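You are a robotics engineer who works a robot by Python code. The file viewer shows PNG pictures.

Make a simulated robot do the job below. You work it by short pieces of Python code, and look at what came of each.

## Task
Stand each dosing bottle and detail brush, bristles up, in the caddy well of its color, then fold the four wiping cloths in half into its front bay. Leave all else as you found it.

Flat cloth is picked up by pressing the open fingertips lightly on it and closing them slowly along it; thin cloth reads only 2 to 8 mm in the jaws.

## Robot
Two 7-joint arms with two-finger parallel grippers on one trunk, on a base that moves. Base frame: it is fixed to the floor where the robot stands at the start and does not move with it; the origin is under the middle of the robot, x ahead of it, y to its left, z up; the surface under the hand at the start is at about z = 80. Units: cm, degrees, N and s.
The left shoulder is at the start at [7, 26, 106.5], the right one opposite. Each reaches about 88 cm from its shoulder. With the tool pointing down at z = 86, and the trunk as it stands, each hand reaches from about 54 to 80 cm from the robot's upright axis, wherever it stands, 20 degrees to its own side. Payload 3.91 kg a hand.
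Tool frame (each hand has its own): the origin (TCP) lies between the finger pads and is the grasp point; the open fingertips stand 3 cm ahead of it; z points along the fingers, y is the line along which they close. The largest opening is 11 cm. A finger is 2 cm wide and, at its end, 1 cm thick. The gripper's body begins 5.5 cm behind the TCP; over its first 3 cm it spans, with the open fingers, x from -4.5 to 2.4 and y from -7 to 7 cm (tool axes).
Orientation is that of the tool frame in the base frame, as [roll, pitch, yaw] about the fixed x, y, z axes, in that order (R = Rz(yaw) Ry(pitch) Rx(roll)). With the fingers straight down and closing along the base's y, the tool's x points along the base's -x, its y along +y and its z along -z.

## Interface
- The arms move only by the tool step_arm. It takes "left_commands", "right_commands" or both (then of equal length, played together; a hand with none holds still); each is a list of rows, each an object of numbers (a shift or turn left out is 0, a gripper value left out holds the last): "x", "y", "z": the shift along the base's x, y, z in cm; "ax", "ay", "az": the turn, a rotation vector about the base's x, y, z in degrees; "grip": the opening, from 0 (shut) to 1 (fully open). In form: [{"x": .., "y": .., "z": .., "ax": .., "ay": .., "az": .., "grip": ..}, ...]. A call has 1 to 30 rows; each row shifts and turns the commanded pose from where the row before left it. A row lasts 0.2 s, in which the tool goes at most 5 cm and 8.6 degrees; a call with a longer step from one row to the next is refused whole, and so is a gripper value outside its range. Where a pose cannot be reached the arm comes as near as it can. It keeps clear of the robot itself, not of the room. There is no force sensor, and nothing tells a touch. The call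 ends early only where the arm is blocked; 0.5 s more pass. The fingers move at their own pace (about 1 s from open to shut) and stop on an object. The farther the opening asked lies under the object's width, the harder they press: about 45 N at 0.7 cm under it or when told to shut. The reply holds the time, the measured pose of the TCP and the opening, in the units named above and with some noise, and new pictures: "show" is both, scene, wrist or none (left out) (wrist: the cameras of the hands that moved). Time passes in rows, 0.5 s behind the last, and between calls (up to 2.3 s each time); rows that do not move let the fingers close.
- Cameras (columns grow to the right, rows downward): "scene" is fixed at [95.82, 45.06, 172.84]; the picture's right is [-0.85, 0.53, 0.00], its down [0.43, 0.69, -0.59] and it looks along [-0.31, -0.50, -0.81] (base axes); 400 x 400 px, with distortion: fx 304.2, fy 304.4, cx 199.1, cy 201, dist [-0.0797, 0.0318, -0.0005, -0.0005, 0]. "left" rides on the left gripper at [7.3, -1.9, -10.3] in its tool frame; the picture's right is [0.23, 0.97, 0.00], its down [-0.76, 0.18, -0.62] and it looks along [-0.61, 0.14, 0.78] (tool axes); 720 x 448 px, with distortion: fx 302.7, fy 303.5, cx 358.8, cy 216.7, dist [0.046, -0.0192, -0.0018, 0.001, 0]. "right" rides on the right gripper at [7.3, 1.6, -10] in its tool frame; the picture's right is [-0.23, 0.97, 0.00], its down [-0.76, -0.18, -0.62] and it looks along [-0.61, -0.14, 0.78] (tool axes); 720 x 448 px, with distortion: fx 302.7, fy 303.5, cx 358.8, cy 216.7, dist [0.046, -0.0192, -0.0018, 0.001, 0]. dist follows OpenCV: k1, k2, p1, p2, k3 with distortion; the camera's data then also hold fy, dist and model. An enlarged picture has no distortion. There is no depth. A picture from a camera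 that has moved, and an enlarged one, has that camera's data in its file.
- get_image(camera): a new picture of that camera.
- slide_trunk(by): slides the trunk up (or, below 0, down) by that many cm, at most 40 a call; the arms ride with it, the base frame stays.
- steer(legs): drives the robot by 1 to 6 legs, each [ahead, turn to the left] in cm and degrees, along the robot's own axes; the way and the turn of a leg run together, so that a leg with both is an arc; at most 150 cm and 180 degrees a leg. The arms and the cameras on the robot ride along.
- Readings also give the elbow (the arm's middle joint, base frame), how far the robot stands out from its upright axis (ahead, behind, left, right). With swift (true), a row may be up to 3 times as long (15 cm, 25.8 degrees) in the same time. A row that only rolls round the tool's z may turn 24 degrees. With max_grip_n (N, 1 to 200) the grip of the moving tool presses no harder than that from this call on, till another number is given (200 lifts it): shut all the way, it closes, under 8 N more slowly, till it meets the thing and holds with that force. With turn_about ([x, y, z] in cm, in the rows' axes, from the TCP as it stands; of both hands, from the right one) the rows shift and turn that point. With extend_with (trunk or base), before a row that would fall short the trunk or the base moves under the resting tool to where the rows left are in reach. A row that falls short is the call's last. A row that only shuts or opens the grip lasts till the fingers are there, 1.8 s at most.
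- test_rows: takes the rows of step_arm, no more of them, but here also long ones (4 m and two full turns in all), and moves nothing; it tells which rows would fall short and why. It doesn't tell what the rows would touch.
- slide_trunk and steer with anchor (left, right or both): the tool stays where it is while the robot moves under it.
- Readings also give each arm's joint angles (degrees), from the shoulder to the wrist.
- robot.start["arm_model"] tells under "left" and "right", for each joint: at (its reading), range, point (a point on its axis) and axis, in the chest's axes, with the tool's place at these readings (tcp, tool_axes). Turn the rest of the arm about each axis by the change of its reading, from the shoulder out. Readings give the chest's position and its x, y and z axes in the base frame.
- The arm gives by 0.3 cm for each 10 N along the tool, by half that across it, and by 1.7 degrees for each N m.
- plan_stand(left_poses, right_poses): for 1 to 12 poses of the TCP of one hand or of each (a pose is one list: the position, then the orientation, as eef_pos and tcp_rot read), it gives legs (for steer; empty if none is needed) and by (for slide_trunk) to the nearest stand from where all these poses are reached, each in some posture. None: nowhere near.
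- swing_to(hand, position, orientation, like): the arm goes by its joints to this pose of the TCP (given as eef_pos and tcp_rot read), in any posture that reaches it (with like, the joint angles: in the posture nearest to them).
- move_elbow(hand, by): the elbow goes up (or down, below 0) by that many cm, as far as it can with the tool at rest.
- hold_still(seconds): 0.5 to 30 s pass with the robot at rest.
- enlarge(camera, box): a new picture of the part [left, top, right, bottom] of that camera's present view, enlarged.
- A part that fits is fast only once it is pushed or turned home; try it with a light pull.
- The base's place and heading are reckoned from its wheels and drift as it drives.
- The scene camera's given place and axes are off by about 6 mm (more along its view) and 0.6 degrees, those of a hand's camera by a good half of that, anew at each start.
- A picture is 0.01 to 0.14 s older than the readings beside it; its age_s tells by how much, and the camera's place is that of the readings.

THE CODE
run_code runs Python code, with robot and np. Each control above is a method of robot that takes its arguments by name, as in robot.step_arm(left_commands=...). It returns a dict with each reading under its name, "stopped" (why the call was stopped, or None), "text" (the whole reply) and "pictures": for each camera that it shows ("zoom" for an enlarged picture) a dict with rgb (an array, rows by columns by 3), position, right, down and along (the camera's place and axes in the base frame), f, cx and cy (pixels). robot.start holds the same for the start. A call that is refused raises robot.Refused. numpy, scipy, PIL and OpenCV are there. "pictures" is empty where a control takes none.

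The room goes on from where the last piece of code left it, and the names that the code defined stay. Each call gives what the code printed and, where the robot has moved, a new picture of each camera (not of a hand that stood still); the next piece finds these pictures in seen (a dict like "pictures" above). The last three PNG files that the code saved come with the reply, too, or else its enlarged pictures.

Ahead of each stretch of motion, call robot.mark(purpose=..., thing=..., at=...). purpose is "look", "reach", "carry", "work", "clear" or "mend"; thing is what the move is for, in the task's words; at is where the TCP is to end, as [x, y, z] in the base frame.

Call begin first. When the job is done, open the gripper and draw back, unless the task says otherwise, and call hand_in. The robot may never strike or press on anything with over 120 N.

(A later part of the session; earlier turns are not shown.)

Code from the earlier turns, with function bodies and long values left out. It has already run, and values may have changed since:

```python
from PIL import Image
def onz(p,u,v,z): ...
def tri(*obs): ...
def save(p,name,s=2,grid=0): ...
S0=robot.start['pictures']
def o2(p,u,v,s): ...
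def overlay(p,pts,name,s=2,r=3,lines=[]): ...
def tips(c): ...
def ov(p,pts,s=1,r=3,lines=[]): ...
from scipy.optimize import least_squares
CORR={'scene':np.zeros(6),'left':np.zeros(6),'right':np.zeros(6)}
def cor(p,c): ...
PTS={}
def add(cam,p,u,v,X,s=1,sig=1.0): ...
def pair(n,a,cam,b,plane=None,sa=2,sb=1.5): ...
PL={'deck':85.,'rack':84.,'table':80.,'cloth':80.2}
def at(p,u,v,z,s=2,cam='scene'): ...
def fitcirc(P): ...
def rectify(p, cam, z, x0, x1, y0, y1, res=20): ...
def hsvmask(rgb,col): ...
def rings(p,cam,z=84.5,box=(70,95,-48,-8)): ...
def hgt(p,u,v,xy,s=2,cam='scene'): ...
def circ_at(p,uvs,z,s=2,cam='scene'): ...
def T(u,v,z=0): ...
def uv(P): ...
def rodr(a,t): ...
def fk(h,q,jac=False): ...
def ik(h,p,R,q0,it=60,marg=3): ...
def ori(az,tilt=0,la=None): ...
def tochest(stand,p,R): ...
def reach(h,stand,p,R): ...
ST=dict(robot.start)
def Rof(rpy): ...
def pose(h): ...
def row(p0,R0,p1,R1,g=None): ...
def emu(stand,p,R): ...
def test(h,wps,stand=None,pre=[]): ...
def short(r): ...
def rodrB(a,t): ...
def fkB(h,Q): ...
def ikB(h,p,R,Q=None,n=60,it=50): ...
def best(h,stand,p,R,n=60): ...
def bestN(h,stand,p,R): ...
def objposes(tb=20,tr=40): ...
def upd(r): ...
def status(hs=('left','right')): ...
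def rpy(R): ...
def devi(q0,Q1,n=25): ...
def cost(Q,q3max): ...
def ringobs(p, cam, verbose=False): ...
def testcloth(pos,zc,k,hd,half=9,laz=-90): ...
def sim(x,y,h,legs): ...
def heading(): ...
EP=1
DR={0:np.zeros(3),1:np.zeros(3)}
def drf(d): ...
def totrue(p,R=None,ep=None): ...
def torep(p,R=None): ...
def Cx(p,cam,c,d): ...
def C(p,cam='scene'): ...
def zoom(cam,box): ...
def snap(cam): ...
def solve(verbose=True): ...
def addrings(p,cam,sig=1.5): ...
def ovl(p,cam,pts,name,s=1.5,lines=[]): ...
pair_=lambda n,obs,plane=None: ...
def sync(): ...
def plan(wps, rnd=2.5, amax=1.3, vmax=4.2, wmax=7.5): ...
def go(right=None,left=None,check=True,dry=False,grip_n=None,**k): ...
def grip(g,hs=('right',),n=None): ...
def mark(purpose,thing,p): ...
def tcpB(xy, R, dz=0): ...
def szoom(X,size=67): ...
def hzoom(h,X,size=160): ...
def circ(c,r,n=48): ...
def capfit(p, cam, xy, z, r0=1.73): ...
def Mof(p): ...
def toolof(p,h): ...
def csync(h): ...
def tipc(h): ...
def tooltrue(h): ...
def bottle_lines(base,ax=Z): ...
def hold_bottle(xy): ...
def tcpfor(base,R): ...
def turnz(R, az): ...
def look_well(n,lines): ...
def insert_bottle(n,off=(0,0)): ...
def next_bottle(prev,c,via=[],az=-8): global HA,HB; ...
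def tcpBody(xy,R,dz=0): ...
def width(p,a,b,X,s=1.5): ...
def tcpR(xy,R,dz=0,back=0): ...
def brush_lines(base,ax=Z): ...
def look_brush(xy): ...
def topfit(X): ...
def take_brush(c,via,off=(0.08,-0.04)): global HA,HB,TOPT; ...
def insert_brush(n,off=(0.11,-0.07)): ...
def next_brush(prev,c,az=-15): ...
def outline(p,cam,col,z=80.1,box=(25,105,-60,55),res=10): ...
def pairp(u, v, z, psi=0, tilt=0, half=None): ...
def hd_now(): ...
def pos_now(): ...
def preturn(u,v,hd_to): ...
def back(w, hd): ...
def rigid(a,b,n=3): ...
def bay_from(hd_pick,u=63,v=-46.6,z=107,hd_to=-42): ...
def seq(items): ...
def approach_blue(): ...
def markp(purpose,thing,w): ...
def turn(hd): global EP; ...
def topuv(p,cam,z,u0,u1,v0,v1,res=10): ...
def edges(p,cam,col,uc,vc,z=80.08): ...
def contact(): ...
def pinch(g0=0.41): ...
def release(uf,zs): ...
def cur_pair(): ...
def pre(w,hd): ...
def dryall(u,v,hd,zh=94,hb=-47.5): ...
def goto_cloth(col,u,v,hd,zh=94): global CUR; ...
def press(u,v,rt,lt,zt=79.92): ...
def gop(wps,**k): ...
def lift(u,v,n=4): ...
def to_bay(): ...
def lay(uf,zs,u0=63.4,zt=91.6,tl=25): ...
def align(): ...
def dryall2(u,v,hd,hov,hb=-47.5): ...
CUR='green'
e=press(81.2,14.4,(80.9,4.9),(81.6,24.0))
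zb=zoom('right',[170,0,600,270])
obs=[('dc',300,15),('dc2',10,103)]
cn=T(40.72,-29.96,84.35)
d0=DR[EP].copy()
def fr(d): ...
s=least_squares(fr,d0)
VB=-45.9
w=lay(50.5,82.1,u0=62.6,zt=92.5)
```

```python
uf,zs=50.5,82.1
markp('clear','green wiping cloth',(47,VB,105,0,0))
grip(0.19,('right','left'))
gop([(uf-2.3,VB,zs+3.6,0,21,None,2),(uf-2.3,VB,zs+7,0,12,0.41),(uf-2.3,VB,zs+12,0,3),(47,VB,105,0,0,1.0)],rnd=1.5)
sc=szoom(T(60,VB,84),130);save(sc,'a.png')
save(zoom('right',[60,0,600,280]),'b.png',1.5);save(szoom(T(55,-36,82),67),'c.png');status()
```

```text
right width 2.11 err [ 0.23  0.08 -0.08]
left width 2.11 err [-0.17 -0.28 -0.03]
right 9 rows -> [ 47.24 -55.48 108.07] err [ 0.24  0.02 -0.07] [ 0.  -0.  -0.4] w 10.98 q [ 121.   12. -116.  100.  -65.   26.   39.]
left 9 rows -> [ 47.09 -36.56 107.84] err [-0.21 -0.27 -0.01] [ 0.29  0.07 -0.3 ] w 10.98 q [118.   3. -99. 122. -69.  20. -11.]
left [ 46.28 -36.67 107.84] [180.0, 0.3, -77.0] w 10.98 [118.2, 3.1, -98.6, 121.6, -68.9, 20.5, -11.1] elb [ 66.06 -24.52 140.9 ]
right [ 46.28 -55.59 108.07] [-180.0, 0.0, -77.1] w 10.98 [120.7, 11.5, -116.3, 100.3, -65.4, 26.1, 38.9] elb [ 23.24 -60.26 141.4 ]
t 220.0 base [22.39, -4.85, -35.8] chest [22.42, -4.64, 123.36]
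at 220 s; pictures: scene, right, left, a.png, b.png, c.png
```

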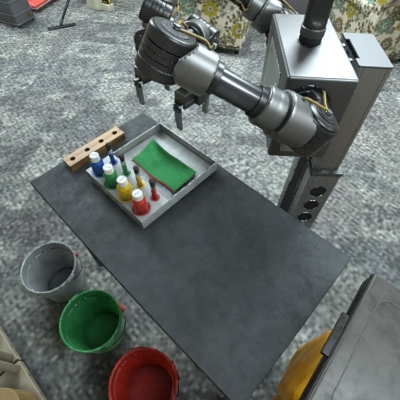

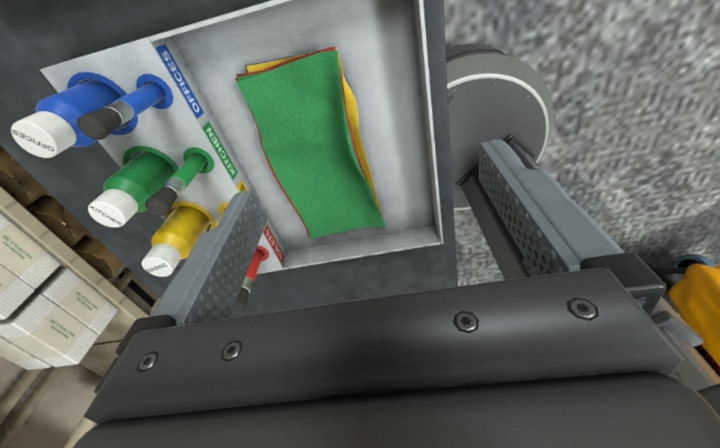

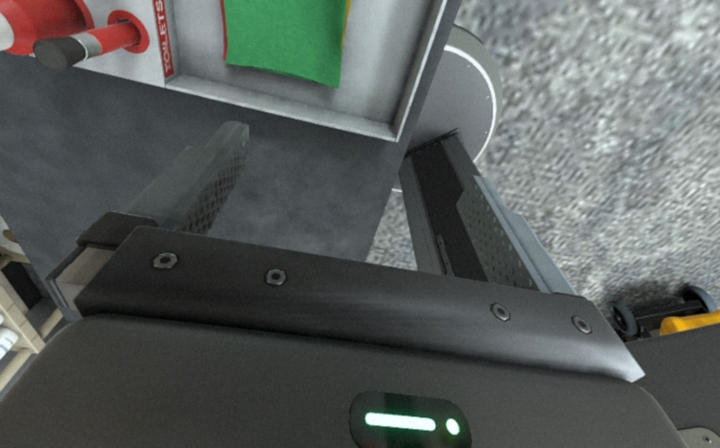

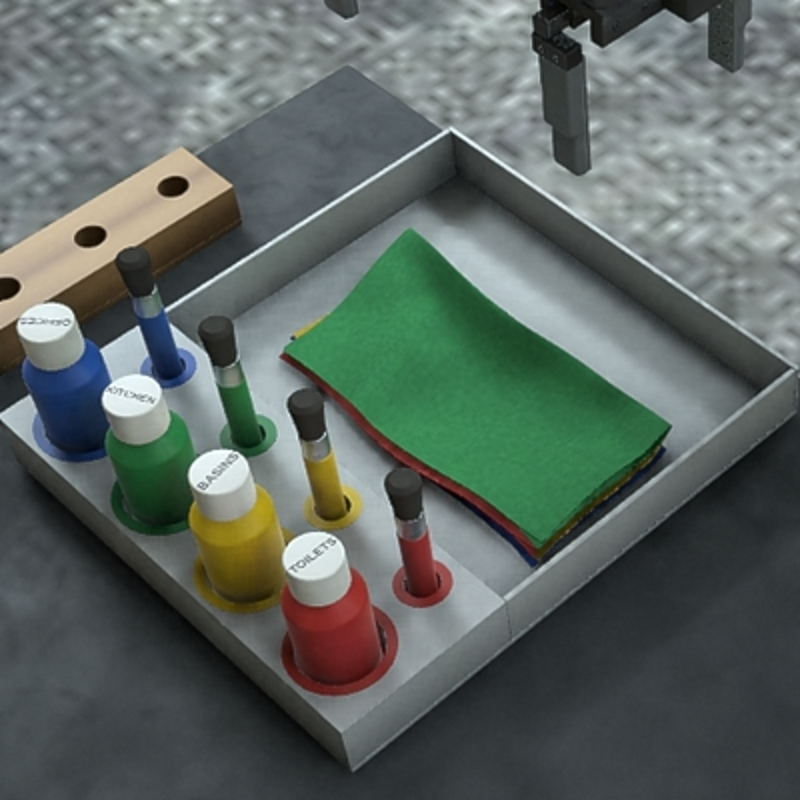

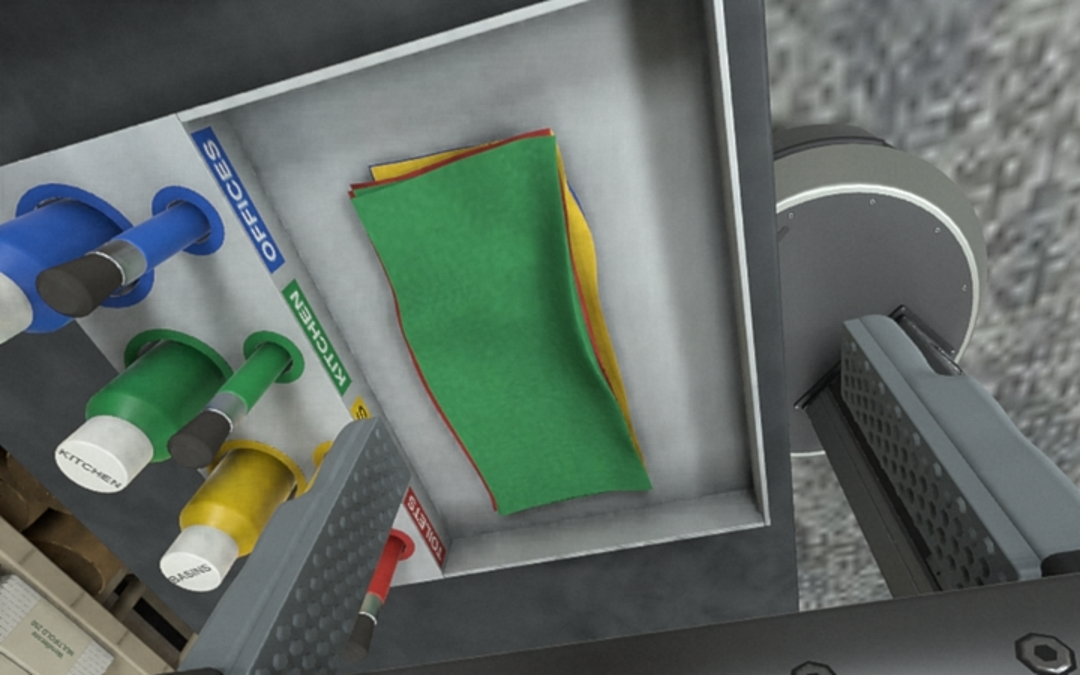

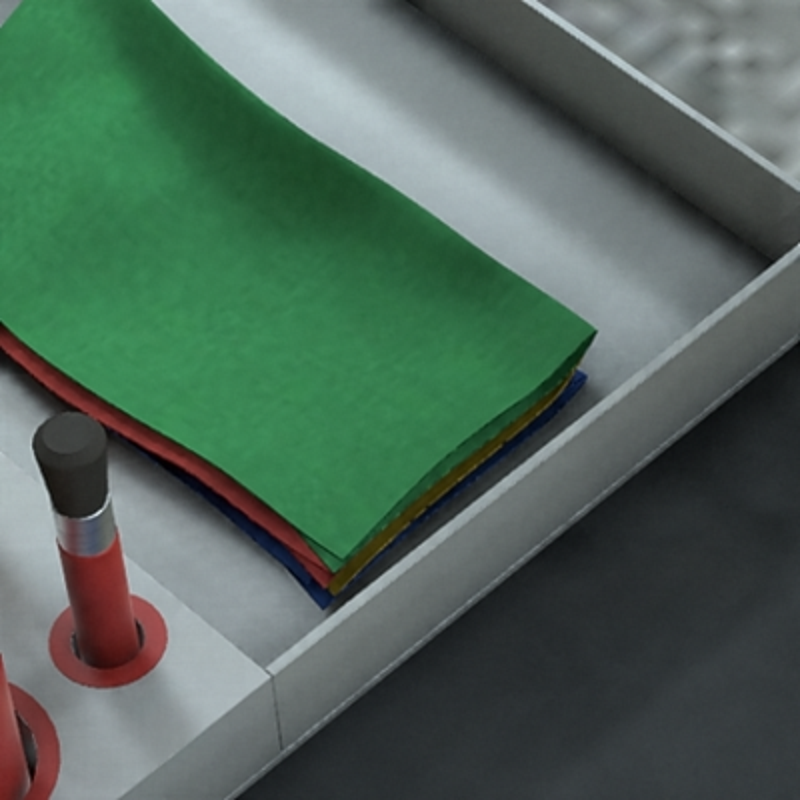

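```python
zr=zoom('right',[60,0,600,280])
for n,a,b in[('fold corner R',(412,228),(555,137)),('fold corner L',(672,427),(651,490)),('free corner R',(283,350),(353,199)),('free corner L',(541,545),(503,516))]:
    X,e=tri(o2(C(sc),*a,2),o2(C(zr,'right'),*b,1.5));print(n,uv(X),e)
# fold edge: match the scene outline against the hand-camera outline
A=[(440,262),(475,303),(510,333),(560,360),(610,388)];B=np.array([(555,137),(559,200),(568,255),(583,320),(603,375),(627,425),(651,490)],float)
Bd=np.vstack([np.linspace(B[i],B[i+1],20) for i in range(len(B)-1)])
for a in A:
    X,e=min((tri(o2(C(sc),*a,2),o2(C(zr,'right'),*b,1.5)) for b in Bd),key=lambda t:t[1][0]);print('fold',uv(X),e)
now=snap('scene');Image.fromarray(np.hstack([S0['scene']['rgb'],now['rgb']])).resize((1600,800),Image.BICUBIC).save('a.png')
ovl(szoom(T(66,-52,85),130),'scene',[PTS[k] for k in('dc','dc2','dc3','cc','rk1','rk2','rk3')],'b.png',2)
```

```text
fold corner R [ 49.03 -58.1   83.69] [0.01, 0.01]
fold corner L [ 48.71 -33.44  82.4 ] [0.01, 0.01]
free corner R [ 61.23 -57.44  81.35] [0.12, 0.12]
free corner L [ 60.71 -32.94  81.75] [0.04, 0.04]
fold [ 49.75 -54.43  83.47] [0.01, 0.01]
fold [ 50.16 -50.55  82.59] [0.02, 0.02]
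fold [ 50.24 -47.01  82.33] [0.02, 0.02]
fold [ 49.75 -42.67  82.58] [0.03, 0.03]
fold [ 49.15 -38.69  82.4 ] [0.03, 0.03]
at 220 s; pictures: a.png, b.png
```

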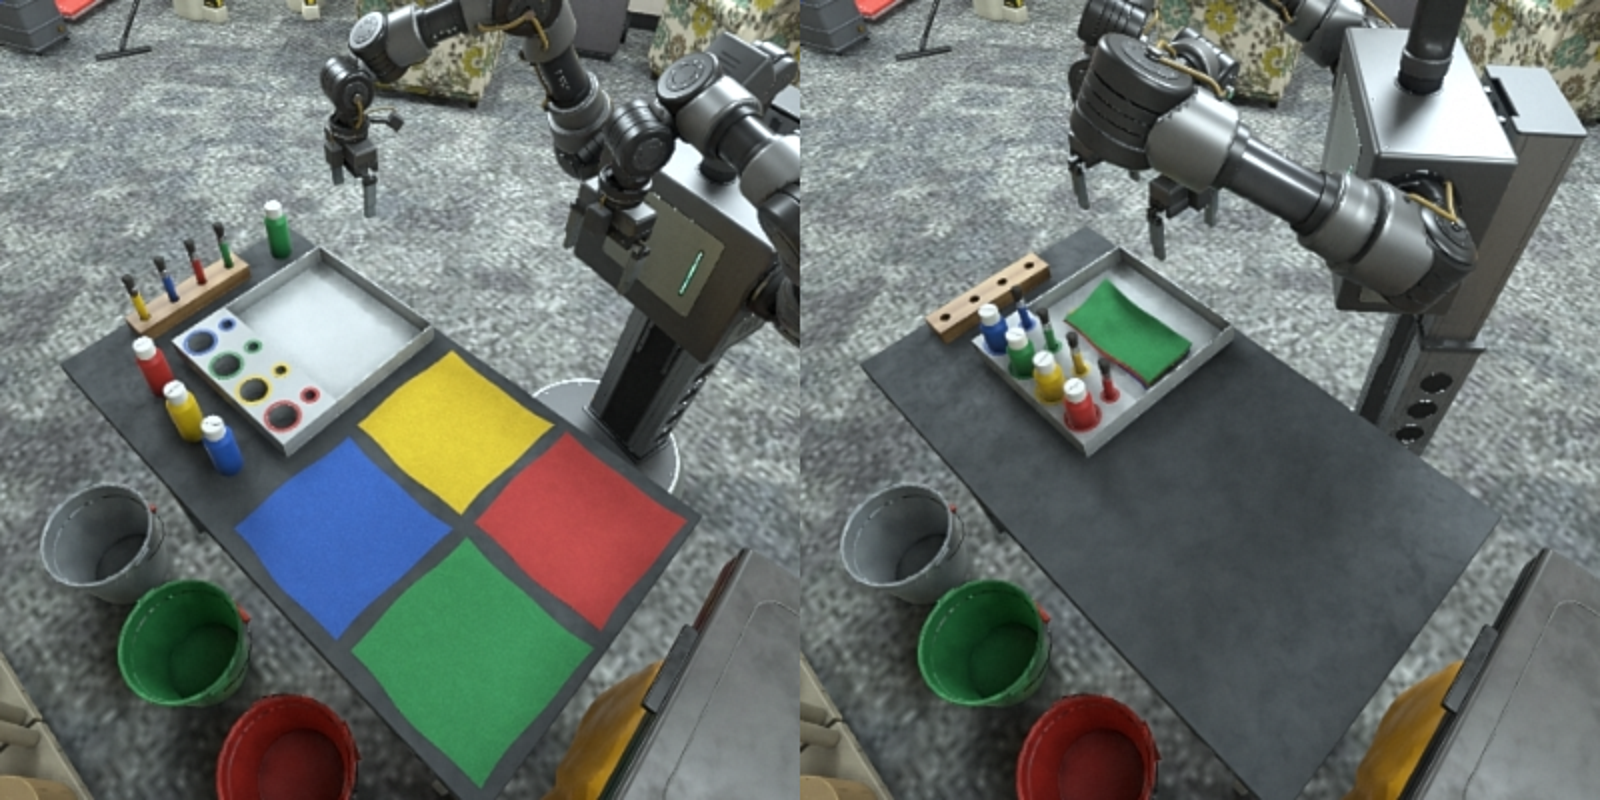

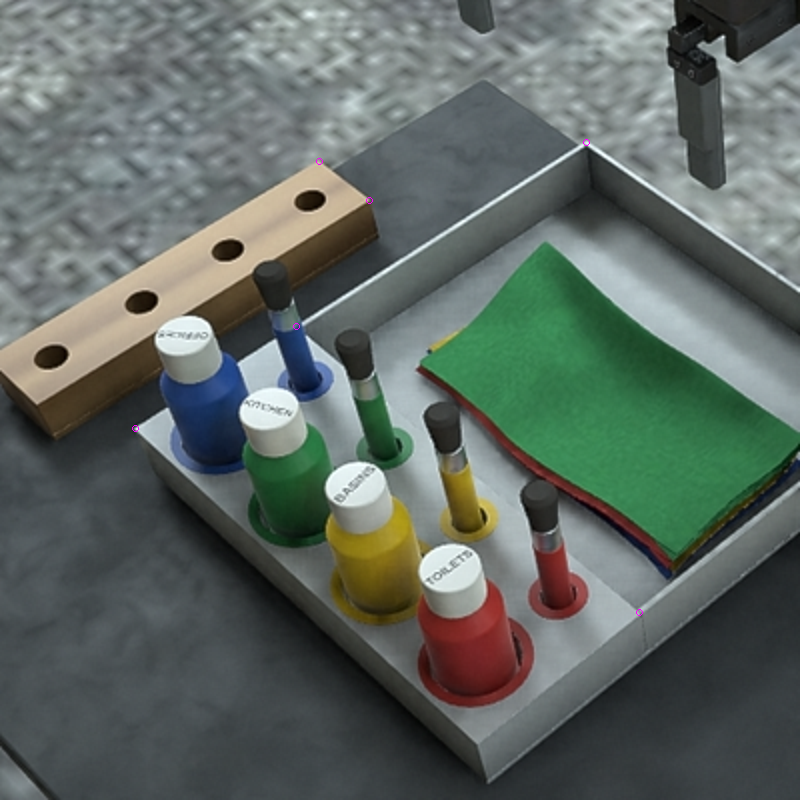

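Request:
hand_in()

```text
Handed in.
```

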